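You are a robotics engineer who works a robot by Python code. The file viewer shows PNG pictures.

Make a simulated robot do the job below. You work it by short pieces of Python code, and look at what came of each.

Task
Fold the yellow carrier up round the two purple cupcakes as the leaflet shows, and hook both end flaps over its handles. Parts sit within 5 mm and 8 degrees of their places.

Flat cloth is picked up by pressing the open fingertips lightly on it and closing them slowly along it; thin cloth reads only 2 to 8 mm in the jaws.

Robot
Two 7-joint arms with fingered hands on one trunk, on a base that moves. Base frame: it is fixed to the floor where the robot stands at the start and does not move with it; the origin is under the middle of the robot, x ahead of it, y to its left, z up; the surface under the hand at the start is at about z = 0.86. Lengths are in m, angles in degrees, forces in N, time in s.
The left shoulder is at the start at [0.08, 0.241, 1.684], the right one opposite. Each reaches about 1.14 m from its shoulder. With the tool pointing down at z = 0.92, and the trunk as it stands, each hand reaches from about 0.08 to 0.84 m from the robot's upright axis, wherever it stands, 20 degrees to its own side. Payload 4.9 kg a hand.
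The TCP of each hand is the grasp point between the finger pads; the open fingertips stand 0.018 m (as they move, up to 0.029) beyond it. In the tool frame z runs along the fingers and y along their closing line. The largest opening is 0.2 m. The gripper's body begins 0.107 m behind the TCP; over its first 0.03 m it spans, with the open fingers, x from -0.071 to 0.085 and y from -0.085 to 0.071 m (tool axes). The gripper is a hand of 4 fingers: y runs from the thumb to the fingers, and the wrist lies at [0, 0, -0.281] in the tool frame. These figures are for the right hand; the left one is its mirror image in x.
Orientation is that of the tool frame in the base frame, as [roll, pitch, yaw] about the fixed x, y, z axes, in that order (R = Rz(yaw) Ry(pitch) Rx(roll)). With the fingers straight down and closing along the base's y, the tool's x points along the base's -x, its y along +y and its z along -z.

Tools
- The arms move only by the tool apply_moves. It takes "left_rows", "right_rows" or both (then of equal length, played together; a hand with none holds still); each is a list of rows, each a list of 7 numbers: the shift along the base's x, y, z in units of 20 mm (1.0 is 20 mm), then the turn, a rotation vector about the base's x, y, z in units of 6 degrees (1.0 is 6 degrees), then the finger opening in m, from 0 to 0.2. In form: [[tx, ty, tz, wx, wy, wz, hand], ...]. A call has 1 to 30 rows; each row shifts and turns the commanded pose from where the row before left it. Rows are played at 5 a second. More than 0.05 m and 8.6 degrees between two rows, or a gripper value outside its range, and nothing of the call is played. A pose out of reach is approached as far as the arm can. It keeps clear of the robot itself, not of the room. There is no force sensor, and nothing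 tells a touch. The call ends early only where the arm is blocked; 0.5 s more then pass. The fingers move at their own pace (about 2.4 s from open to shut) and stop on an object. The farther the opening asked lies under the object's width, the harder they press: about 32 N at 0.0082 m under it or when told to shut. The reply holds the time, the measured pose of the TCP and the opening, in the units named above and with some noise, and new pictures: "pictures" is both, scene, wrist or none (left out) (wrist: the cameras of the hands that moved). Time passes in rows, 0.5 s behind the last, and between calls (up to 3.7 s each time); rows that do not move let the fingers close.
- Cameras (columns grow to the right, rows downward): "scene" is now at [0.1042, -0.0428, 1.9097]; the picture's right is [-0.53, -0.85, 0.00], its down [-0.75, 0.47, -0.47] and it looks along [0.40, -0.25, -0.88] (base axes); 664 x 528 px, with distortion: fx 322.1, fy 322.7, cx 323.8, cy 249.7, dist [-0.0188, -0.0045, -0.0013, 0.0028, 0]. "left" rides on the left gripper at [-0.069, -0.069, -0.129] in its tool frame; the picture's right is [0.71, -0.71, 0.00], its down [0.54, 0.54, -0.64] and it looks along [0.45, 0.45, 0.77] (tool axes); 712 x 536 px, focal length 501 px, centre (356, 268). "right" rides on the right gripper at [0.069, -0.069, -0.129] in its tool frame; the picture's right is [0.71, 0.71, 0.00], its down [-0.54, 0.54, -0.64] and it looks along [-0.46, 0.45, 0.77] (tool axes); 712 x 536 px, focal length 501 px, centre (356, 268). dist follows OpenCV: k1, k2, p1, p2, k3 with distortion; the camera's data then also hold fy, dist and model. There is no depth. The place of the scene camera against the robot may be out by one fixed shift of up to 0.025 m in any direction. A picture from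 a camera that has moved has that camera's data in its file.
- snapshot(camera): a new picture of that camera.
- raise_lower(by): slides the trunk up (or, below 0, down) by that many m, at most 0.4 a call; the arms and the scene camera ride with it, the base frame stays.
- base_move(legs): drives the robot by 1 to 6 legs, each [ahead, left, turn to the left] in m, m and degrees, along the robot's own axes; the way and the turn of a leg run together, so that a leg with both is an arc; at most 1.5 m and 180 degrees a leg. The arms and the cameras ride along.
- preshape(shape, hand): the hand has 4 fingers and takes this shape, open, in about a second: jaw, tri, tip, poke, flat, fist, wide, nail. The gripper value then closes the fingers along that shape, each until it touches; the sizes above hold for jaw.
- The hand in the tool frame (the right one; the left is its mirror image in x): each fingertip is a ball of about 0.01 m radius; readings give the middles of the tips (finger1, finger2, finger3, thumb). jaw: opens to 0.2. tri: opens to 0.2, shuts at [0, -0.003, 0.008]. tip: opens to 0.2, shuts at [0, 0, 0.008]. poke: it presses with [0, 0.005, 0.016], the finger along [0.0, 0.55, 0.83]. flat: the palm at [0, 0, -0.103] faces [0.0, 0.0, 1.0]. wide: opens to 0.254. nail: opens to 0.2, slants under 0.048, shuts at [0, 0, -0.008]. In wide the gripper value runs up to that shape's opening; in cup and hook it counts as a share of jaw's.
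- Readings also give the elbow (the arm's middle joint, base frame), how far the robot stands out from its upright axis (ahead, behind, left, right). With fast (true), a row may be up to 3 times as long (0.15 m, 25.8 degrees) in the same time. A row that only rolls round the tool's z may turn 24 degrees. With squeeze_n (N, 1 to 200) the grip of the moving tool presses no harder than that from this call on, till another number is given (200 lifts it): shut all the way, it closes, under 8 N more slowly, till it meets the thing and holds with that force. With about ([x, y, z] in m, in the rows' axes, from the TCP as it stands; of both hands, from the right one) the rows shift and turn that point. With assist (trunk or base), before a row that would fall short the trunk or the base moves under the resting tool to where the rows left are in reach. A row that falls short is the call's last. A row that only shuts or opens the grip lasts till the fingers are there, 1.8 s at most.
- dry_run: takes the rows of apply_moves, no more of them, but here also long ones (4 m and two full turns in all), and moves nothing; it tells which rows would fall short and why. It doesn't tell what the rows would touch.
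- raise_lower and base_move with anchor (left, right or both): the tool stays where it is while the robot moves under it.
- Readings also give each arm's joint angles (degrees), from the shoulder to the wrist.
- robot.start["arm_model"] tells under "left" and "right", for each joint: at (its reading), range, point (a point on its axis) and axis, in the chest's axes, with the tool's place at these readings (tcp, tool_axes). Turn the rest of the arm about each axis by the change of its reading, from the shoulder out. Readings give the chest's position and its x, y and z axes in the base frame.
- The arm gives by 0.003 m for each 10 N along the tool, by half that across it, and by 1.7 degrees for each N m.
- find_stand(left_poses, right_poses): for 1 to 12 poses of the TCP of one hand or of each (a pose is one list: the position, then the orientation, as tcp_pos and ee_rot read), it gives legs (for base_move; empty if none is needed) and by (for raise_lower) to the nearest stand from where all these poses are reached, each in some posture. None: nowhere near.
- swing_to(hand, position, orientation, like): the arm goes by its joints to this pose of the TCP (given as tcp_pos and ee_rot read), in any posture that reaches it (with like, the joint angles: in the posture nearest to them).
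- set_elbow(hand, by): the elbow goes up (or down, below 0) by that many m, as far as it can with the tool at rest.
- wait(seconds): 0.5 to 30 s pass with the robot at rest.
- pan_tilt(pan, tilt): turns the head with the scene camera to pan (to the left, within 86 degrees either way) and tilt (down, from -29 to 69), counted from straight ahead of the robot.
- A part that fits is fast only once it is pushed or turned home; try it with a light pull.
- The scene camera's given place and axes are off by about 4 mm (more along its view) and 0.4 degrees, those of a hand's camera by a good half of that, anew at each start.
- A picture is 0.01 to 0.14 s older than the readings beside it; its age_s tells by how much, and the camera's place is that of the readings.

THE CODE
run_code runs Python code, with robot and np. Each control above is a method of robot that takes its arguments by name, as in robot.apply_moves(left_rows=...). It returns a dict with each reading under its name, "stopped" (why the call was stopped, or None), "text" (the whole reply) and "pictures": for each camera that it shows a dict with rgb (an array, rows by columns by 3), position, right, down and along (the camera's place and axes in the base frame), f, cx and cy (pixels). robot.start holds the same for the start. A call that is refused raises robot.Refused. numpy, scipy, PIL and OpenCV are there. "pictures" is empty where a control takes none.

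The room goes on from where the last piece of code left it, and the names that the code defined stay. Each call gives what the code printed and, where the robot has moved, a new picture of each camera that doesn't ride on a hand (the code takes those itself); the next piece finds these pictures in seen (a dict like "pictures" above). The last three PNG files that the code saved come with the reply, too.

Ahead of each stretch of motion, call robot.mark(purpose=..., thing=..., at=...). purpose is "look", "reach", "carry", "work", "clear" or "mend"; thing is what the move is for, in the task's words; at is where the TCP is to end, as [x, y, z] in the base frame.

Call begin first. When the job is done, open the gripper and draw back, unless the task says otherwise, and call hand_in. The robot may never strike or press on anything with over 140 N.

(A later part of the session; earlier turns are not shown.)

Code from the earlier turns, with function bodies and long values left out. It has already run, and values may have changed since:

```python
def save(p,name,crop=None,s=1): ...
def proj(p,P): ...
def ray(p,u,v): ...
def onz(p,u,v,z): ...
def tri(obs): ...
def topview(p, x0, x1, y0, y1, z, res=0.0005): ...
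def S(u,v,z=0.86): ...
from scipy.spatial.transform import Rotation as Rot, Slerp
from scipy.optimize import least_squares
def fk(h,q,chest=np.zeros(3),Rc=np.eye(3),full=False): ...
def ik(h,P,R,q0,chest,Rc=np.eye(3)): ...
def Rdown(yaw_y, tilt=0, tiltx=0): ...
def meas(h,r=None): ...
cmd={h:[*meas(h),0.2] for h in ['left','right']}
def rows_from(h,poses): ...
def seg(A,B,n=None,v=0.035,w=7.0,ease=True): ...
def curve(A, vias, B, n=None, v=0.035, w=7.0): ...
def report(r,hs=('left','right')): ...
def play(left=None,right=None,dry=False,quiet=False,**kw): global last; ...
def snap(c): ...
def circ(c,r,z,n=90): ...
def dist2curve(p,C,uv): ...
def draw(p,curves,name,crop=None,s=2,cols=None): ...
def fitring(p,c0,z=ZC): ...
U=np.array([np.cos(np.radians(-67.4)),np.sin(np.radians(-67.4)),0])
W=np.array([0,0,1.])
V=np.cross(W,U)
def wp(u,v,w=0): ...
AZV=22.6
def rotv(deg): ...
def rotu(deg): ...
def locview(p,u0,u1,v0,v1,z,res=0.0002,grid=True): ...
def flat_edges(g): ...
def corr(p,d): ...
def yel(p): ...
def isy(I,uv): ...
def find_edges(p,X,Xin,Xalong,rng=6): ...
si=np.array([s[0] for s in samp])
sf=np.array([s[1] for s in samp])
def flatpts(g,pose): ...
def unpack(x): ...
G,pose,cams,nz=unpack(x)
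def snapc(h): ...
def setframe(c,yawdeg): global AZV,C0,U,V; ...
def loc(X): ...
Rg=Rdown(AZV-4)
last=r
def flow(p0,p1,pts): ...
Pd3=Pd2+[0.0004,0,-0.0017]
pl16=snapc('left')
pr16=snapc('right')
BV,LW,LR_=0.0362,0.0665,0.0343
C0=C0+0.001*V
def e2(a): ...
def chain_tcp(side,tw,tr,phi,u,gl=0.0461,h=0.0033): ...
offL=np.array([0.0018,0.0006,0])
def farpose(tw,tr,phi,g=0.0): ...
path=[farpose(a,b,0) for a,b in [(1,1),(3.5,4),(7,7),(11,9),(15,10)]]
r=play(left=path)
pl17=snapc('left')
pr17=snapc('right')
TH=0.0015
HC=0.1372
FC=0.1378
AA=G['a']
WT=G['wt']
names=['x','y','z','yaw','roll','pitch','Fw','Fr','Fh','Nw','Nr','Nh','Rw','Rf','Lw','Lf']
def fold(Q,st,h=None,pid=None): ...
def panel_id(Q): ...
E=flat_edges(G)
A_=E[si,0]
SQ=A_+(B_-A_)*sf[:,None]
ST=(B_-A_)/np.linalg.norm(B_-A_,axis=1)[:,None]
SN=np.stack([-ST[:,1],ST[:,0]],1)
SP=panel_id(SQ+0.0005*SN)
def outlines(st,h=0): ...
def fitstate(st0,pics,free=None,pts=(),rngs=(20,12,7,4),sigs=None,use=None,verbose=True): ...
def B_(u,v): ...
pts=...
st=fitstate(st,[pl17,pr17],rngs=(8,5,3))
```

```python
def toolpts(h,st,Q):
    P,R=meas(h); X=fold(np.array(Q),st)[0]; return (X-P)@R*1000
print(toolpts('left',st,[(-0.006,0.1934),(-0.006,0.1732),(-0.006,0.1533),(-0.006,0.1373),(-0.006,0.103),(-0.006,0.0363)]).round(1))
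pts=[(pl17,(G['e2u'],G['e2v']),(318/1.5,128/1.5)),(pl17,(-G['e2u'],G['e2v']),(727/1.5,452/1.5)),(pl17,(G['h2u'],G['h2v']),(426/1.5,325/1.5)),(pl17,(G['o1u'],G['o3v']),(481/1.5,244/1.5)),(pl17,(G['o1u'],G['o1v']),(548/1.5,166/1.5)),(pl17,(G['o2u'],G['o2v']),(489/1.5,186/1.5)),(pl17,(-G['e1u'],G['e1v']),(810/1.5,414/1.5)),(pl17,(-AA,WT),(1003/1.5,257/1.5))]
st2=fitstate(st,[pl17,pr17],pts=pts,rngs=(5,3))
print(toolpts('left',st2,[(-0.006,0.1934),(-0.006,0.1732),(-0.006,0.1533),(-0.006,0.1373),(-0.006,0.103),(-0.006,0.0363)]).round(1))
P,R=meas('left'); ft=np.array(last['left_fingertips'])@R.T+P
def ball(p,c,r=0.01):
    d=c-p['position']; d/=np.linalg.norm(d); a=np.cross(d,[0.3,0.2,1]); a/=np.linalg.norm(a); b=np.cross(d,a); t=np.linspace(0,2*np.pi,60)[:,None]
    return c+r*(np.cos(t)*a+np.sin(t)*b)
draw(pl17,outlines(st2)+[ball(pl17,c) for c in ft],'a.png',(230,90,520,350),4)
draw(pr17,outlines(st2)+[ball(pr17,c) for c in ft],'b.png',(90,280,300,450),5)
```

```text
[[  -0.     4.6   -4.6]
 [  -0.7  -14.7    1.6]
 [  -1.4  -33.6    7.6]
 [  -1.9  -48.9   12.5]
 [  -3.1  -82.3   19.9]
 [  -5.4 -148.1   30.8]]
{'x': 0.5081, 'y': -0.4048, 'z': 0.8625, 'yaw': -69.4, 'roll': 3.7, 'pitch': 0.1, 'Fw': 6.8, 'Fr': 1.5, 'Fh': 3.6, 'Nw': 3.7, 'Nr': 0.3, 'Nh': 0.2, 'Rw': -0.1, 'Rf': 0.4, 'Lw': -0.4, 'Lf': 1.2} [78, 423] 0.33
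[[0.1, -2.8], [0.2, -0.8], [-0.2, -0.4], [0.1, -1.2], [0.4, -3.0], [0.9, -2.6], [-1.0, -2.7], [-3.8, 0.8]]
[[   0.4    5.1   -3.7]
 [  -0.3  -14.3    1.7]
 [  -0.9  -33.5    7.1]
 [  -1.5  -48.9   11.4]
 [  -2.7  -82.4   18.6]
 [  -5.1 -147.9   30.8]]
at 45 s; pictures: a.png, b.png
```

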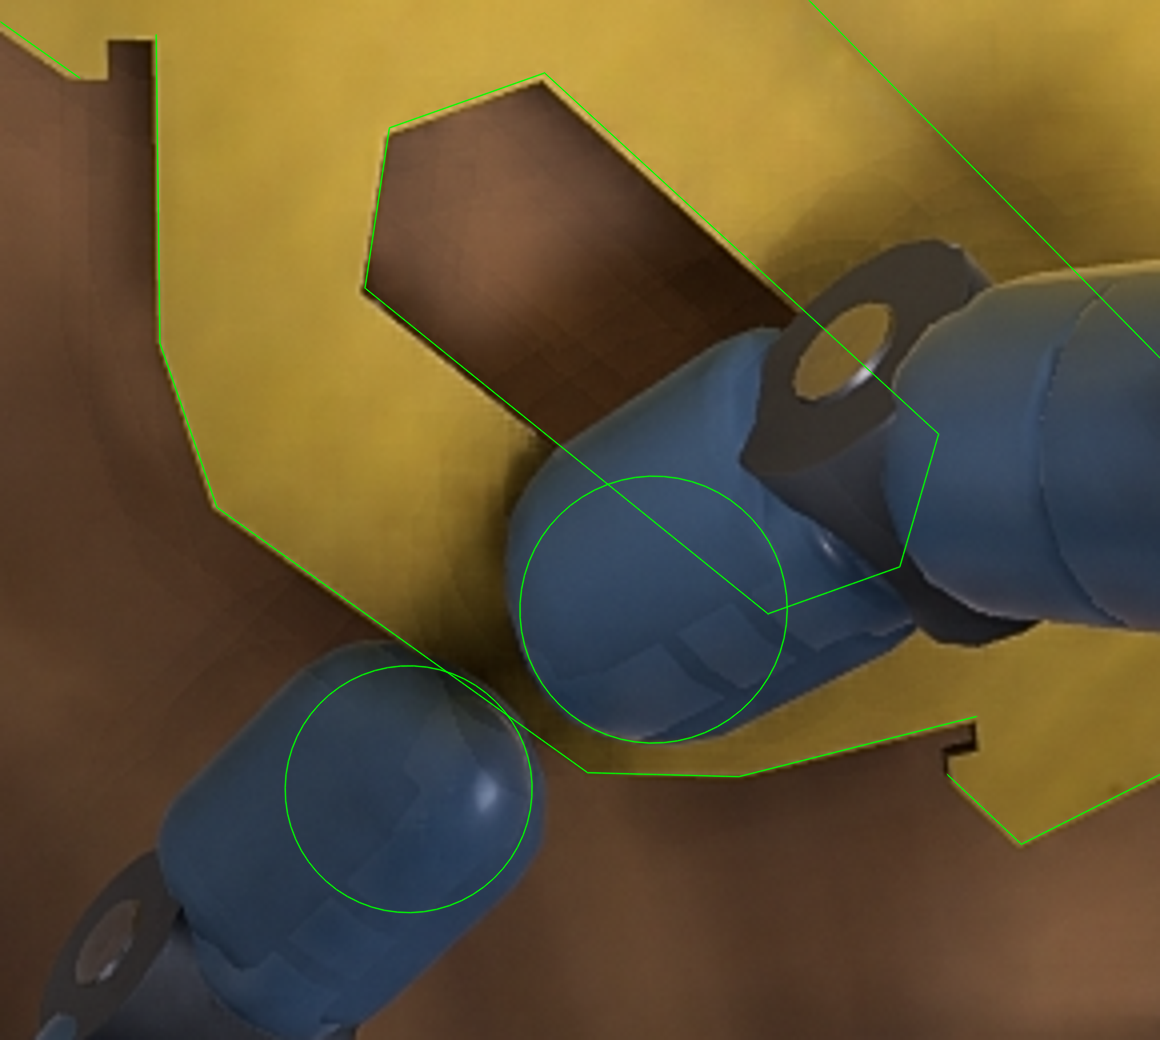

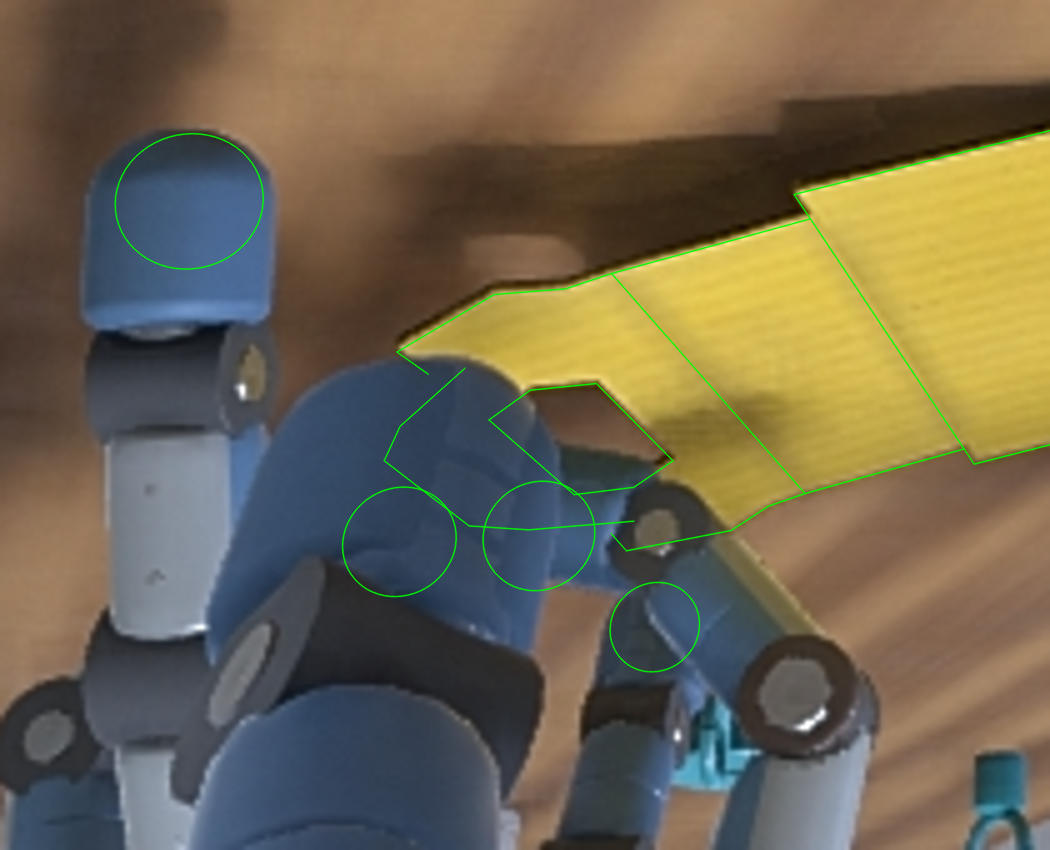

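```python
st=st2.copy()
setframe([st[0],st[1],0.8604],st[3])
def arc_about(h,center,axis,degs,tool_degs=None,extra=None,pivot_tool=np.zeros(3),g=None):
    P0,R0,g0=cmd[h]; X0=P0+R0@pivot_tool; out=[]
    for i,a in enumerate(degs):
        Ra=Rot.from_rotvec(axis*np.radians(a)).as_matrix()
        Rt=Rot.from_rotvec(axis*np.radians(a if tool_degs is None else tool_degs[i])).as_matrix()@R0
        X=center+Ra@(X0-center)+(0 if extra is None else extra[i])
        out.append((X-Rt@pivot_tool,Rt,g0 if g is None else g))
    return out
hinge=wp(0,BV,0.003)
degs=np.array([2,5.5,9.5,13.5,17.5,20])
path=arc_about('left',hinge,U,degs,degs*0.9,extra=[-V*0.002*d/20 for d in degs],pivot_tool=np.array([0,0.004,-0.003]))
r=play(left=path); print(r['left_fingertips'],loc(r['left_tcp_pos']))
pl18=snapc('left'); pr18=snapc('right')
s0=st.copy(); s0[4]=6; s0[9]=6; s0[6]=22; s0[7]=5; s0[2]=0.864
draw(pr18,outlines(s0),'b.png',(60,150,660,536),2.2); save(pl18,'a.png',None,1.5)
```

```text
left tcp [ 0.6587 -0.3429  0.9455] err mm [-1.7 -1.2  1.1] rot err [-0. -0. -0.] grip 0.0104 q [-76.9, 36.7, 85.4, 84.9, -41.1, -71.0, 13.0]
[[-0.121, -0.0004, 0.0042], [0.0, 0.0104, -0.0106], [0.1201, -0.0004, 0.0041], [-0.0002, -0.0116, -0.0103]] [-0.005   0.1627  0.0851]
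at 47 s; pictures: scene, b.png, a.png
```

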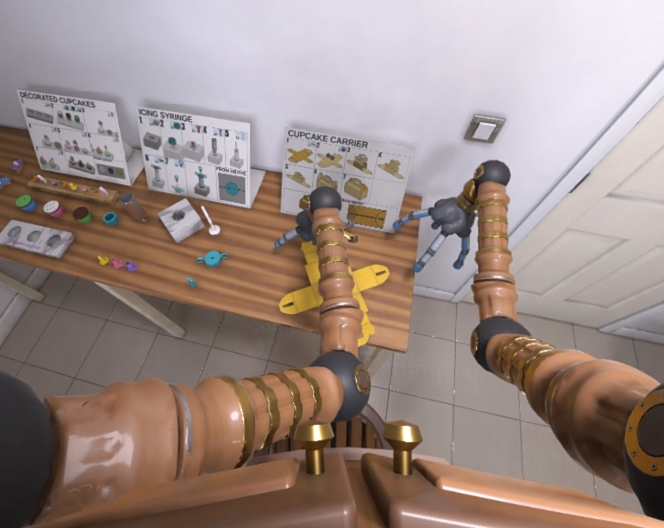

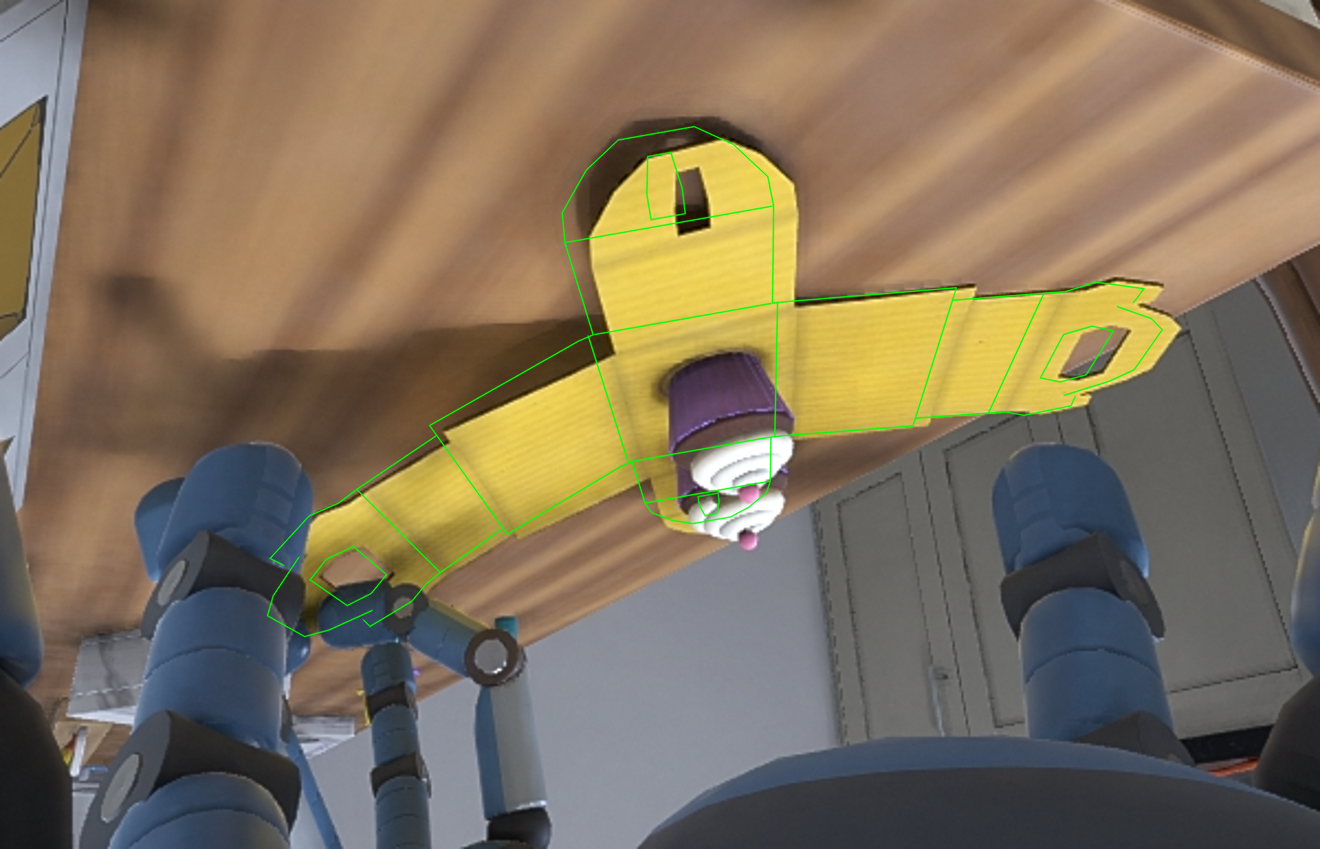

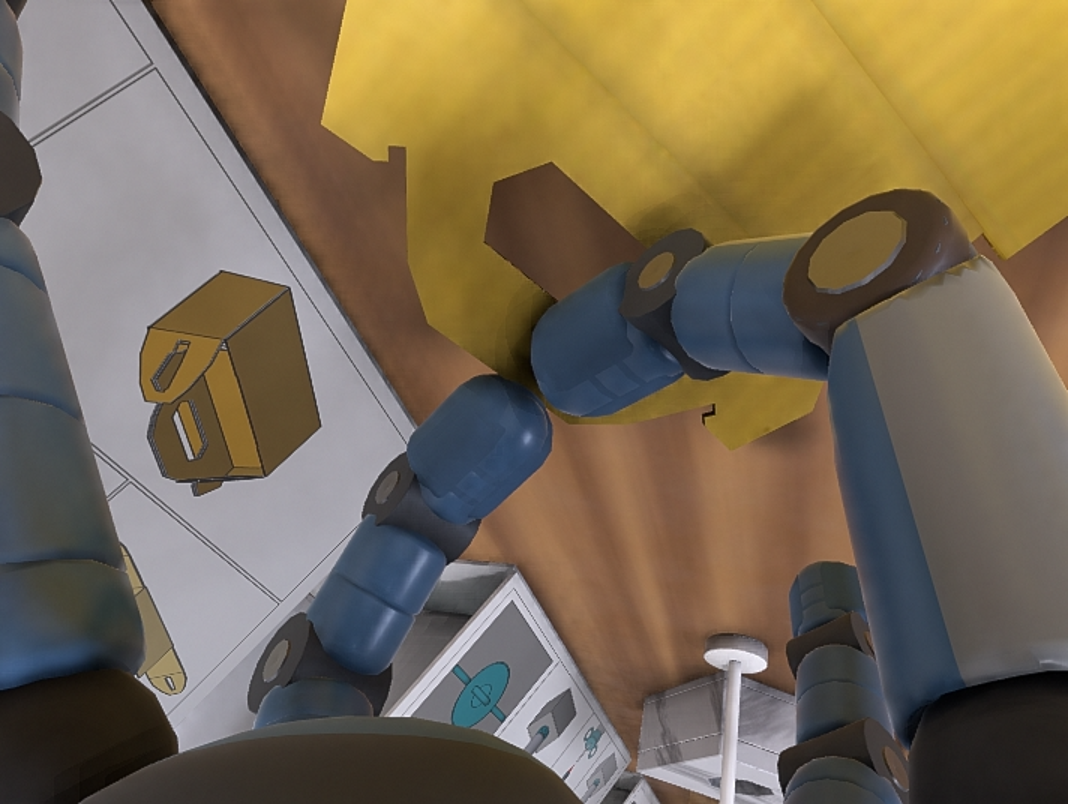

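```python
pts=[(pr18,(AA,0.0343),B_(613,355)),(pr18,(AA,-0.0343),B_(796,307)),(pr18,(AA,WT),B_(440,431)),(pr18,(AA,-WT),B_(976,286)),(pr18,(-AA,WT),B_(517,540)),(pr18,(-AA,-WT),B_(929,425)),(pr18,(G['e2u'],-G['e2v']),B_(1164,285)),(pr18,(G['f3u'],0.011),B_(648,158)),(pr18,(G['f3u'],-0.011),B_(727,140)),
(pl18,(G['e2u'],G['e2v']),(322/1.5,124/1.5)),(pl18,(-G['e2u'],G['e2v']),(732/1.5,449/1.5))]
s1=fitstate(s0,[],pts=pts,rngs=(1,))
st=fitstate(s1,[pl18,pr18],pts=pts,rngs=(6,4,3))
print(toolpts('left',st,[(-0.006,0.1934),(-0.006,0.1732),(-0.006,0.1533),(-0.006,0.1373),(-0.006,0.103),(-0.006,0.0363)]).round(1))
draw(pr18,outlines(st),'b.png',(60,150,660,536),2.2)
```

```text
{'x': 0.5008, 'y': -0.4075, 'z': 0.8698, 'yaw': -69.4, 'roll': 11.1, 'pitch': -0.3, 'Fw': 11.0, 'Fr': 9.8, 'Fh': 1.1, 'Nw': 9.0, 'Nr': 1.4, 'Nh': 0.4, 'Rw': -0.2, 'Rf': 0.2, 'Lw': -0.4, 'Lf': 1.2} [] 0.34
[[1.1, 0.0], [-1.4, 0.8], [1.7, 0.7], [0.1, 0.6], [0.4, -1.0], [-0.7, -0.6], [-0.6, 0.2], [-0.3, 0.6], [-1.9, 0.1], [0.1, -1.3], [0.1, 0.5]]
{'x': 0.501, 'y': -0.4078, 'z': 0.8701, 'yaw': -69.4, 'roll': 11.8, 'pitch': -0.0, 'Fw': 9.4, 'Fr': 8.2, 'Fh': 6.0, 'Nw': 9.5, 'Nr': 2.1, 'Nh': 0.6, 'Rw': -0.5, 'Rf': 0.5, 'Lw': -1.7, 'Lf': 4.0} [57, 385] 0.23
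[[1.0, 0.2], [-1.7, 0.2], [1.1, -0.2], [-0.2, -0.3], [0.1, -1.0], [-0.7, -0.6], [-0.5, 0.3], [-0.9, -0.6], [-2.6, -1.4], [-1.0, -3.1], [-0.9, 0.0]]
[[   0.9    4.1   -3.7]
 [   0.2  -15.2    2.4]
 [  -0.4  -34.1    8.4]
 [  -1.   -49.4   13.1]
 [  -2.1  -83.    19.9]
 [  -4.5 -149.5   23.7]]
at 47 s; pictures: b.png
```

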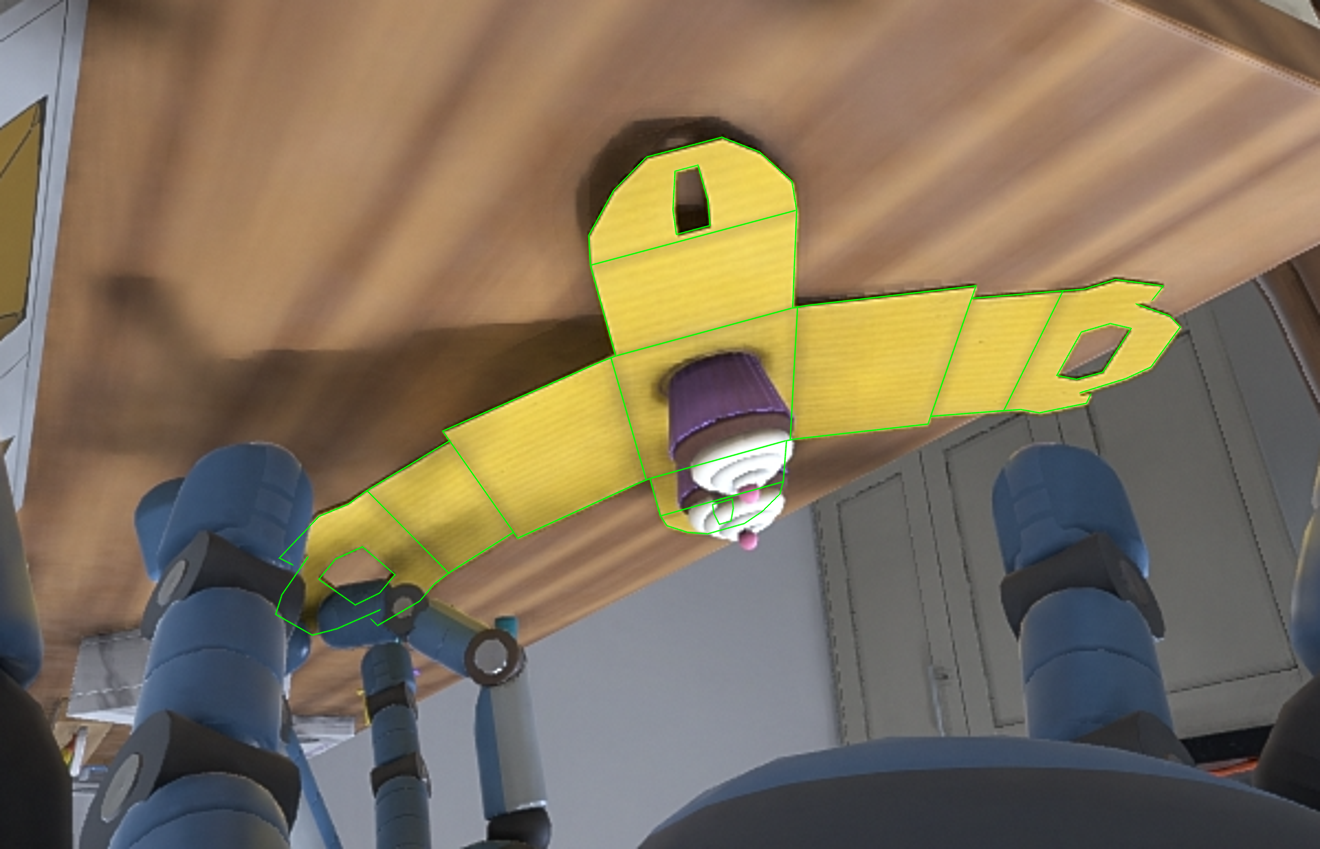

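```python
setframe([st[0],st[1],0.8604],st[3])
GP=np.array([0,0.0041,-0.0037])   # groove point in the left tool frame
P,R=meas('left'); gl=loc(P+R@GP); print('groove',gl)
def tip2(tw,tr,th=6): return np.array([BV,-0.00075])+LW*e2(tw)+LR_*e2(tw+tr)+(G['h2v']-HC)*e2(tw+tr+th)
print('now',loc(fold(np.array([[-0.006,0.1934]]),st)[0][0]), 'chord to flat hinge',np.linalg.norm(gl[1:]-[BV,-0.00075]))
for tr in [8,14,18,24,28]: print(tr,np.linalg.norm(tip2(0,tr)-[BV,-0.00075]), tip2(26,tr))
Rh=rotv(35)@Rdown(AZV+135)
rad=0.025
tips=np.array([[rad,0,0.008],[0,rad,0.008],[-rad,0,0.008],[0,-rad,0.008]])@Rh.T
low=tips[np.argsort(tips[:,2])[:2]].mean(0)
Ph=wp(0.163,0,0.010)-low; print([loc(Ph+t) for t in tips])
pathR=curve(cmd['right'],[Ph+[0,0,0.09]+0.03*U],(Ph+[0,0,0.024],Rh,0.03),n=12)
play(right=pathR+[(Ph,Rh,0.03)],dry=True)
```

```text
groove [-0.0051  0.1732  0.0899]
now [-0.006   0.1733  0.0899] chord to flat hinge 0.16430634469279642
8 0.1560625942773361 [0.1674 0.0837]
14 0.15503468446576948 [0.1613 0.0909]
18 0.1541188274344824 [0.1568 0.0953]
24 0.15240216130599818 [0.1494 0.1013]
28 0.15103131869726952 [0.1442 0.1048]
[array([ 0.163 , -0.0177,  0.01  ]), array([ 0.134 , -0.0177,  0.0303]), array([0.134 , 0.0177, 0.0303]), array([0.163 , 0.0177, 0.01  ])]
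every row is in reach
right fingertips at the last pose, as now bent (base frame): [[0.502, -0.632, 0.837], [0.457, -0.514, 0.925], [0.601, -0.459, 0.925], [0.647, -0.578, 0.836]]
at 47 s; pictures: scene
```

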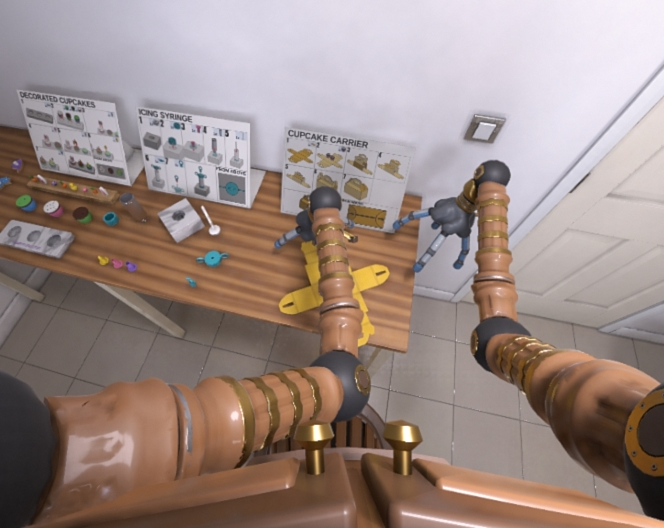

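```python
robot.mark(purpose='reach',thing='right end flap of the yellow carrier, to hold the card down',at=Ph.tolist())
pathR=curve(cmd['right'],[Ph+[0,0,0.10]+0.05*U],(Ph+[0,0,0.055]+0.008*U,Rh,0.03),n=12)
pathR=[(p,R,0.03) for p,R,g in pathR]
r=play(right=pathR); print(r['right_fingertips'],r['left_grip_width'])
pr19=snapc('right'); draw(pr19,outlines(st),'a.png',None,1.6)
```

```text
right tcp [ 0.5563 -0.5561  0.9418] err mm [-1.4  2.5 -0.3] rot err [-0.2  0.2 -0. ] grip 0.0365 q [25.0, 13.6, -20.5, 81.1, 37.5, -107.4, -154.0]
[[0.0217, 0.0003, 0.0074], [-0.0004, 0.0222, 0.0062], [-0.0223, -0.0001, 0.0068], [-0.0001, -0.031, 0.0063]] 0.0104
at 50 s; pictures: scene, a.png
```

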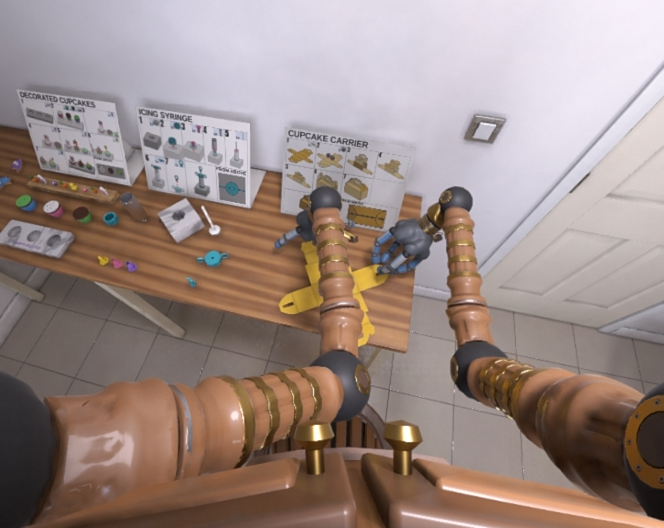

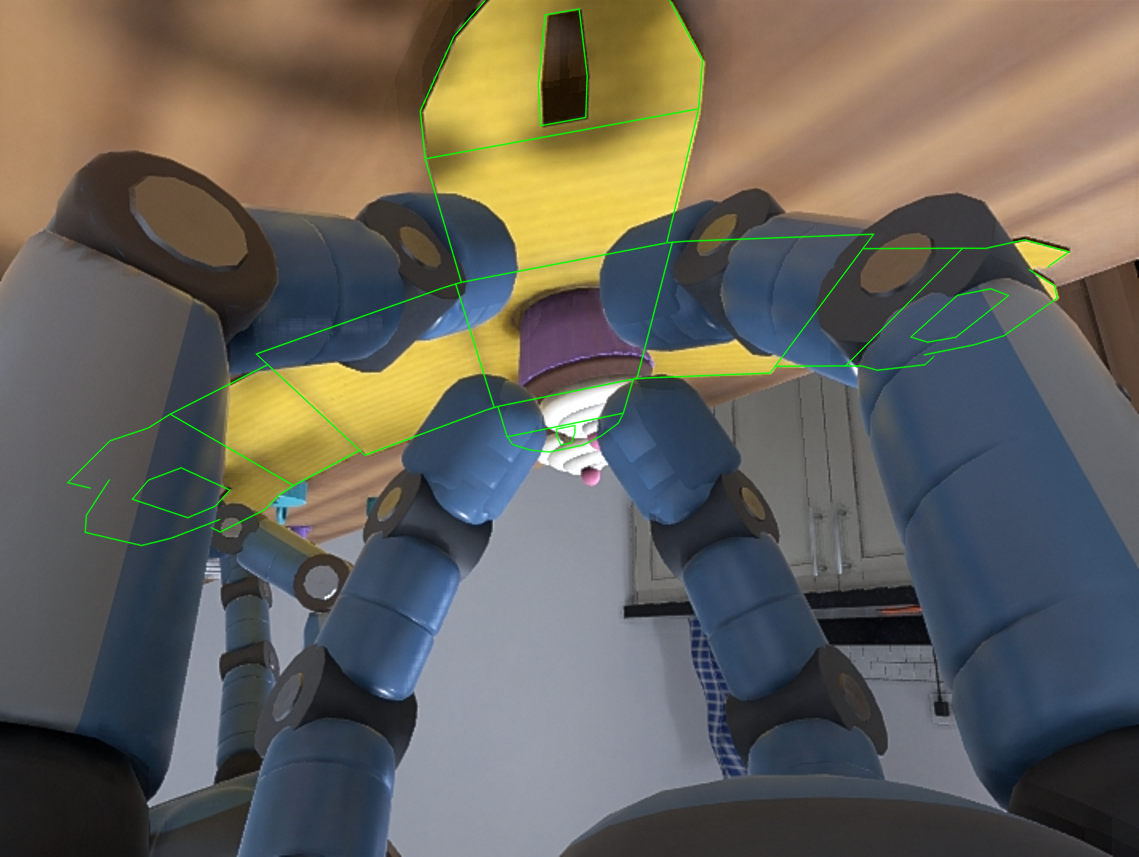

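```python
offR=np.array([0.0014,-0.0022,0])
hs=[0.042,0.028,0.017,0.012,0.008,0.004,0.001,-0.002]
pathR=[(Ph+offR+[0,0,h]+0.008*U*max(h-0.017,0)/0.038,Rh,0.03) for h in hs]
fr=[0,0,0.05,0.25,0.5,0.75,0.95,1.0]
dl=-0.0085*V-0.0050*W
pathL=[(cmd['left'][0]+dl*f,cmd['left'][1],0.0) for f in fr]
robot.mark(purpose='work',thing='hold the yellow carrier down by its right end flap',at=Ph.tolist())
r=play(left=pathL,right=pathR); print(r['right_fingertips'],r['left_fingertips'])
pr20=snapc('right'); pl20=snapc('left')
s0=st.copy(); s0[2]=0.8604; s0[4:]=[0,0,25,15,6,0,0,0,0,0,0,0]
draw(pr20,outlines(s0),'a.png',None,1.6); draw(pl20,outlines(s0),'b.png',None,1.5)
```

```text
left tcp [ 0.6518 -0.3433  0.9405] err mm [-0.6  1.4  1.1] rot err [-0. -0. -0.] grip 0.0 q [-78.5, 36.5, 86.8, 85.3, -41.1, -70.5, 13.3]
right tcp [ 0.5565 -0.5521  0.8883] err mm [0.2 1.2 3.2] rot err [ 0.1 -0.1  0.1] grip 0.031 q [24.2, 14.4, -20.9, 72.5, 37.0, -100.2, -158.1]
[[0.0242, 0.001, 0.007], [0.0003, 0.0249, 0.0082], [-0.0244, 0.0001, 0.0078], [0.0003, -0.0226, 0.0064]] [[-0.1443, 0.0008, -0.0125], [-0.0002, 0.0098, -0.0084], [0.1458, -0.0005, -0.0131], [0.0001, -0.0091, -0.0077]]
at 52 s; pictures: scene, a.png, b.png
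```

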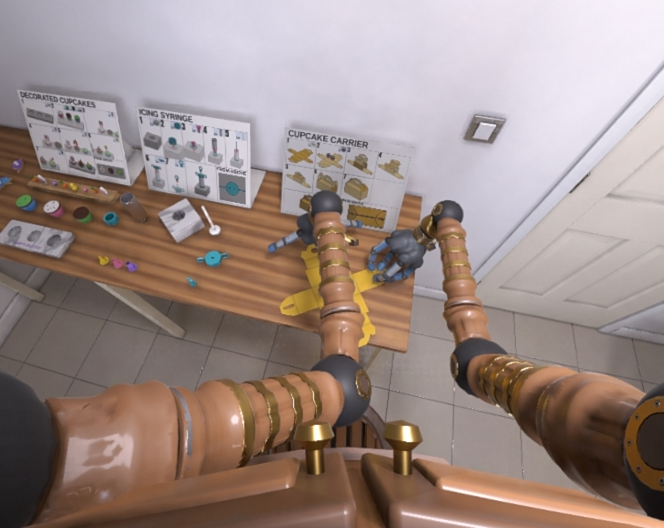

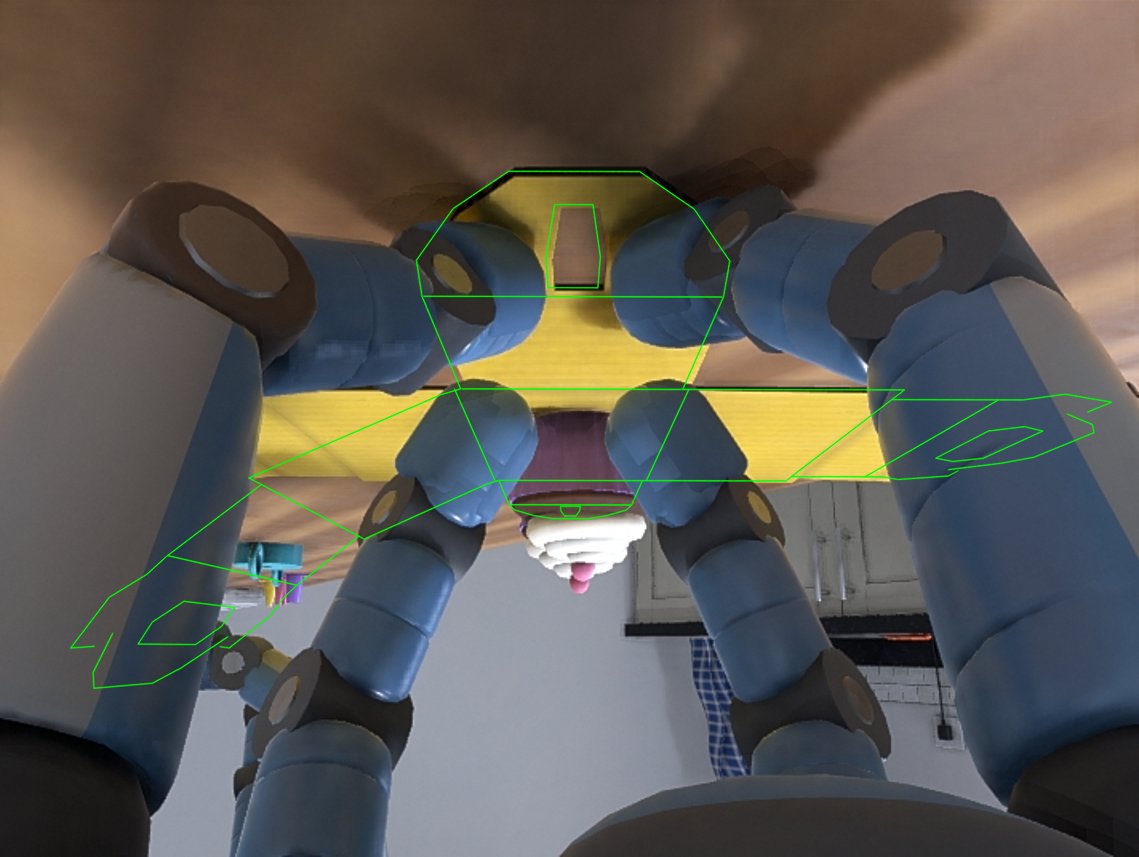

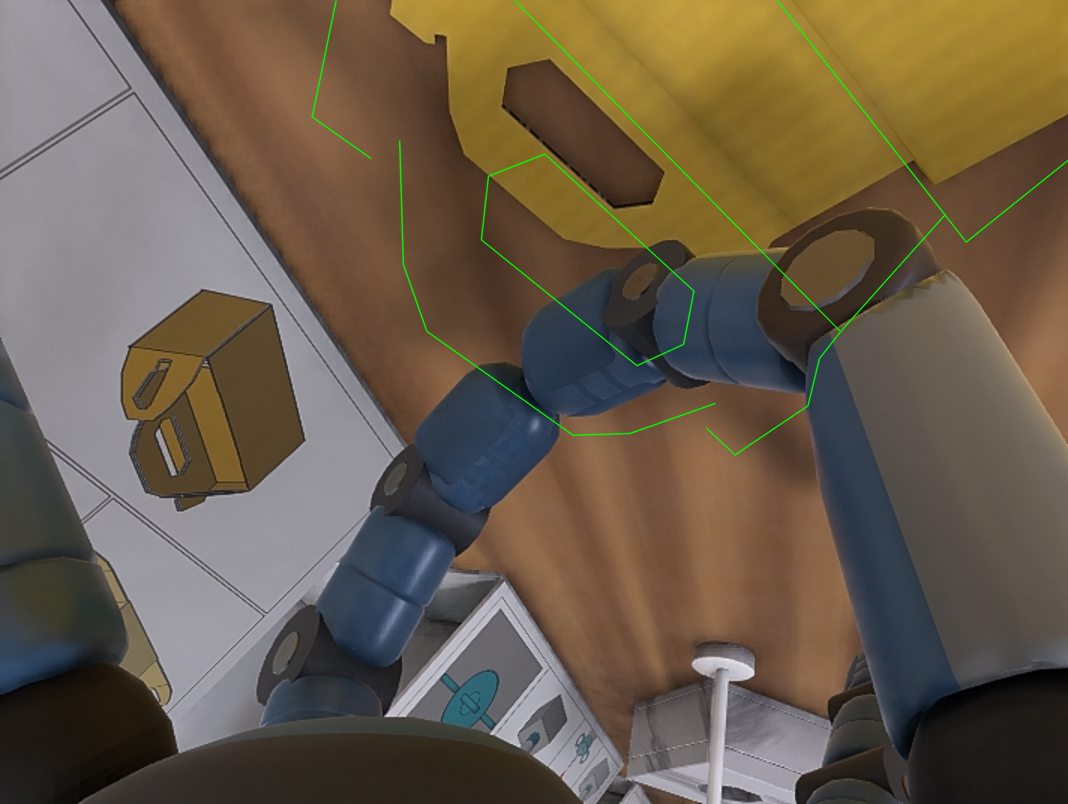

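```python
s0[6:9]=[0,0,3]
pts=[(pl20,(G['e2u'],G['e2v']),(391/1.5,14/1.5)),(pl20,(G['h2u'],G['h2v']),(463/1.5,154/1.5)),(pl20,(-G['h2u'],G['h2v']),(565/1.5,238/1.5)),(pl20,(G['o1u'],G['o3v']),(502/1.5,107/1.5)),(pl20,(G['o1u'],G['o1v']),(550/1.5,59/1.5)),(pl20,(-G['o1u'],G['o1v']),(664/1.5,172/1.5)),(pl20,(-G['o1u'],G['o3v']),(614/1.5,208/1.5)),(pl20,(-AA,WT),(935/1.5,184/1.5))]
fr_=['x','y','yaw','Fw','Fr','Fh','Nw','roll']
s1=fitstate(s0,[],free=fr_,pts=pts,rngs=(1,),sigs={'x':0.002,'y':0.002,'roll':0.3,'yaw':1})
st=fitstate(s1,[pl20,pr20],free=fr_,pts=pts,rngs=(8,5,3),sigs={'roll':0.3})
draw(pr20,outlines(st),'a.png',None,1.6); draw(pl20,outlines(st),'b.png',None,1.5)
print(loc(fold(np.array([[0,0.1934]]),st)[0][0]))
```

```text
{'x': 0.5004, 'y': -0.4075, 'z': 0.8604, 'yaw': -68.8, 'roll': 0.0, 'pitch': 0.0, 'Fw': 0.4, 'Fr': 0.5, 'Fh': -0.8, 'Nw': 0.0, 'Nr': 0.0, 'Nh': 0.0, 'Rw': 0.0, 'Rf': 0.0, 'Lw': 0.0, 'Lf': 0.0} [] 0.18
[[-0.6, -0.2], [1.5, 0.2], [-1.1, -0.2], [0.0, 0.1], [-0.0, 0.0], [0.4, -0.4], [-0.2, 0.4], [-0.1, 0.0]]
{'x': 0.5009, 'y': -0.4077, 'z': 0.8604, 'yaw': -68.7, 'roll': 0.2, 'pitch': 0.0, 'Fw': -0.5, 'Fr': -0.2, 'Fh': 1.2, 'Nw': 0.8, 'Nr': 0.0, 'Nh': 0.0, 'Rw': 0.0, 'Rf': 0.0, 'Lw': 0.0, 'Lf': 0.0} [100, 65] 0.2
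[[-0.3, -0.4], [1.7, -0.2], [-1.1, -0.9], [0.1, -0.6], [-0.1, -0.9], [0.2, -1.8], [-0.3, -0.7], [-1.0, -0.8]]
[-0.0025  0.1933 -0.0006]
at 52 s; pictures: a.png, b.png
```

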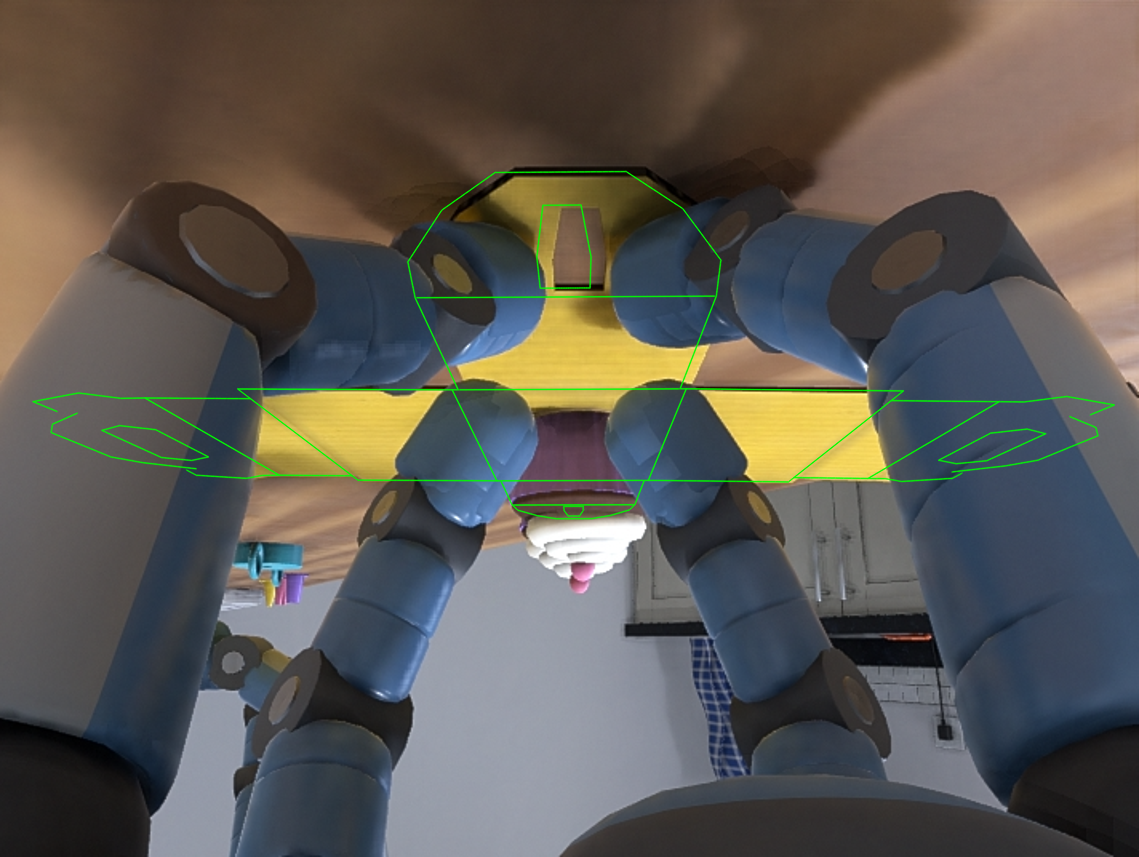

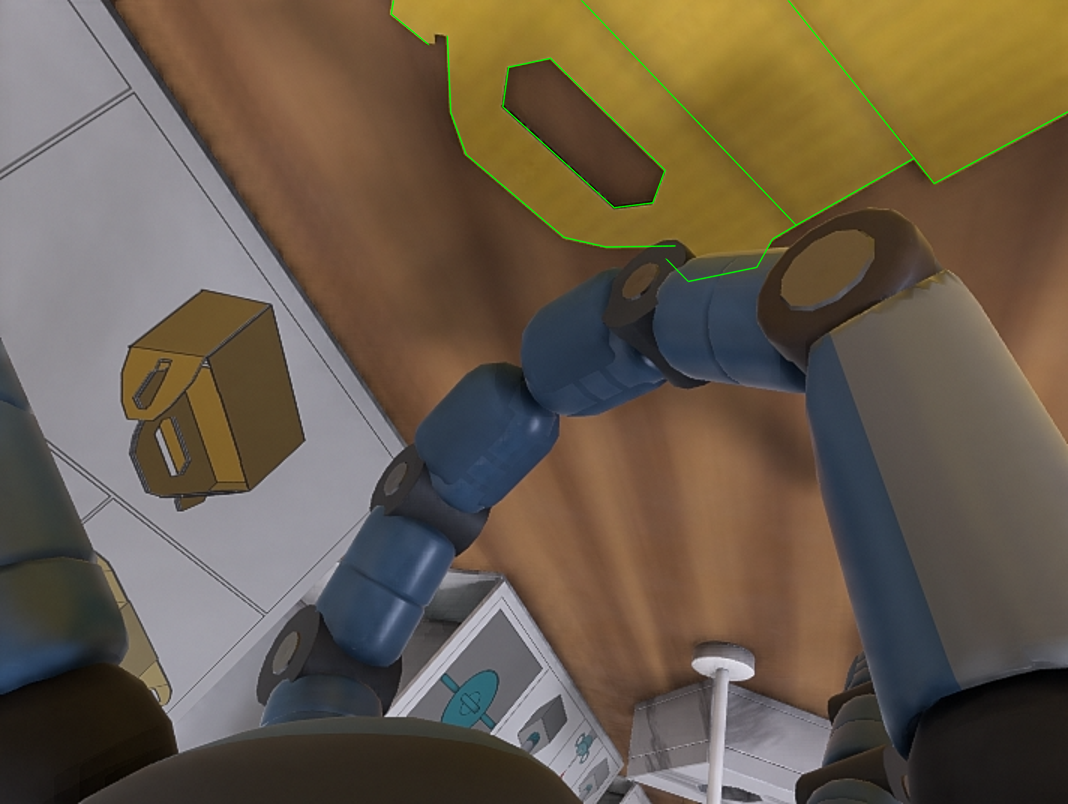

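```python
setframe([0.5004,-0.4077,0.8604],-69.2)
Rg=Rdown(AZV)
Pg=wp(-0.002,0.1833,0)
robot.mark(purpose='mend',thing='far handle of the yellow carrier',at=(Pg+[0,0,0.003]).tolist())
path=curve(cmd['left'],[Pg+[0,0,0.06]],(Pg+[0.0012,0.0,0.016],Rg,0.025),n=7)
path=[(p,R,0.025) for p,R,g in path]
r=play(left=path); print(r['left_fingertips'],loc(r['left_tcp_pos']))
pl21=snapc('left')
s0=st.copy(); s0[4:]=0; s0[:3]=C0; s0[3]=-69.2
st=fitstate(s0,[pl21],free=['x','y','yaw'],rngs=(12,6,3))
draw(pl21,outlines(st),'b.png',None,1.5)
print(toolpts('left',st,[(-0.002,0.1934),(-0.002,0.1732),(-0.002,0.1533)]).round(1))
```

```text
left tcp [ 0.6711 -0.3397  0.8785] err mm [-1.1  1.   2.1] rot err [ 0.1 -0.1  0.3] grip 0.0243 q [-54.6, 43.8, 81.1, 60.9, -45.1, -74.8, 12.3]
[[-0.1456, -0.0005, -0.0129], [0.0002, 0.0227, -0.0085], [0.1458, -0.0005, -0.0131], [-0.0006, -0.0216, -0.0076]] [-0.003   0.1837  0.0181]
{'x': 0.5012, 'y': -0.4055, 'z': 0.8604, 'yaw': -69.1, 'roll': 0.0, 'pitch': 0.0, 'Fw': 0.0, 'Fr': 0.0, 'Fh': 0.0, 'Nw': 0.0, 'Nr': 0.0, 'Nh': 0.0, 'Rw': 0.0, 'Rf': 0.0, 'Lw': 0.0, 'Lf': 0.0} [76] 0.68
[[  0.9  11.2  18.9]
 [  1.   -9.   18.8]
 [  1.1 -28.9  18.8]]
at 54 s; pictures: scene, b.png
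```

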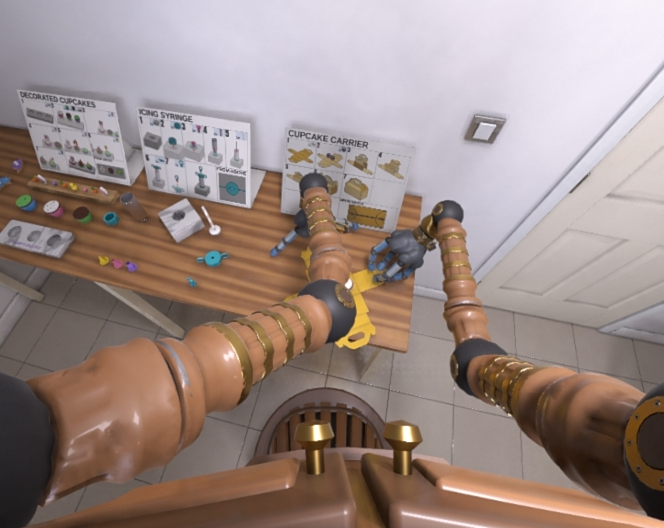

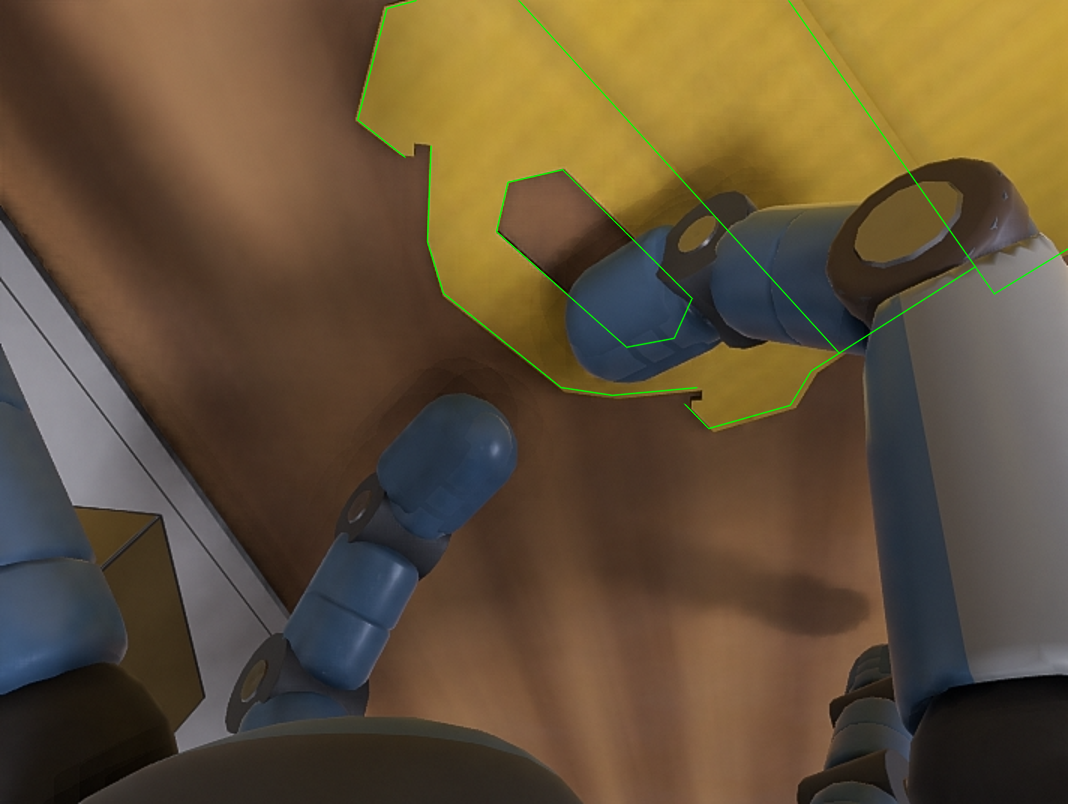

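```python
Pd=cmd['left'][0]+0.0006*V+[0.0005,0,0]; Pd[2]=0.860
path=[(Pd+[0,0,h],Rg,0.025) for h in (0.010,0.005,0.002,0)]
r=play(left=path); print(r['left_fingertips'],loc(r['left_tcp_pos']))
r=play(left=[(Pd,Rg,0.0)],squeeze_n=5); print(r['left_fingertips'],loc(r['left_tcp_pos']))
pl22=snapc('left'); save(pl22,'a.png',(150,40,560,420),2.6)
robot.mark(purpose='work',thing='far side wall of the yellow carrier',at=wp(-0.002,0.03,0.15).tolist())
path=[(Pd+[0,0,h]-V*dv,rotu(t)@Rg,0.0) for h,dv,t in [(0.005,0,0),(0.012,0.0003,1),(0.020,0.001,2),(0.028,0.002,3.5),(0.035,0.003,5)]]
r=play(left=path); print(r['left_fingertips'],loc(r['left_tcp_pos']))
pl23=snapc('left'); pr23=snapc('right')
s0=st.copy(); s0[6:9]=[7,7,6]
draw(pl23,outlines(s0),'b.png',None,1.5); draw(pr23,outlines(s0),'c.png',None,1.5)
```

```text
left tcp [ 0.6718 -0.3406  0.8605] err mm [-1.5 -0.1  0.5] rot err [ 0.2 -0.2  0.3] grip 0.0247 q [-52.7, 43.4, 80.4, 57.4, -45.2, -72.6, 13.4]
[[-0.1456, -0.0005, -0.0129], [0.0002, 0.0227, -0.0085], [0.1458, -0.0005, -0.0131], [-0.0006, -0.0216, -0.0076]] [-0.0019  0.1841  0.0001]
left tcp [ 0.6723 -0.3404  0.8606] err mm [-1.   0.1  0.6] rot err [ 0.2 -0.2  0.3] grip 0.0139 q [-52.6, 43.4, 80.3, 57.2, -45.2, -72.5, 13.4]
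[[-0.1456, -0.0005, -0.0129], [0.0002, 0.0148, -0.0084], [0.1458, -0.0005, -0.0131], [0.0002, -0.0187, -0.0081]] [-0.0019  0.1846  0.0002]
left tcp [ 0.6701 -0.3402  0.897 ] err mm [-0.4  1.4  2. ] rot err [0.1 0.1 0.2] grip 0.0107 q [-60.6, 42.5, 82.5, 68.2, -44.1, -74.0, 12.0]
[[-0.1212, 0.0001, 0.0044], [0.0006, 0.0119, -0.0093], [0.1242, 0.0004, 0.0024], [0.0, -0.0143, -0.0107]] [-0.0028  0.1826  0.0366]
at 58 s; pictures: scene, a.png, b.png, c.png
```

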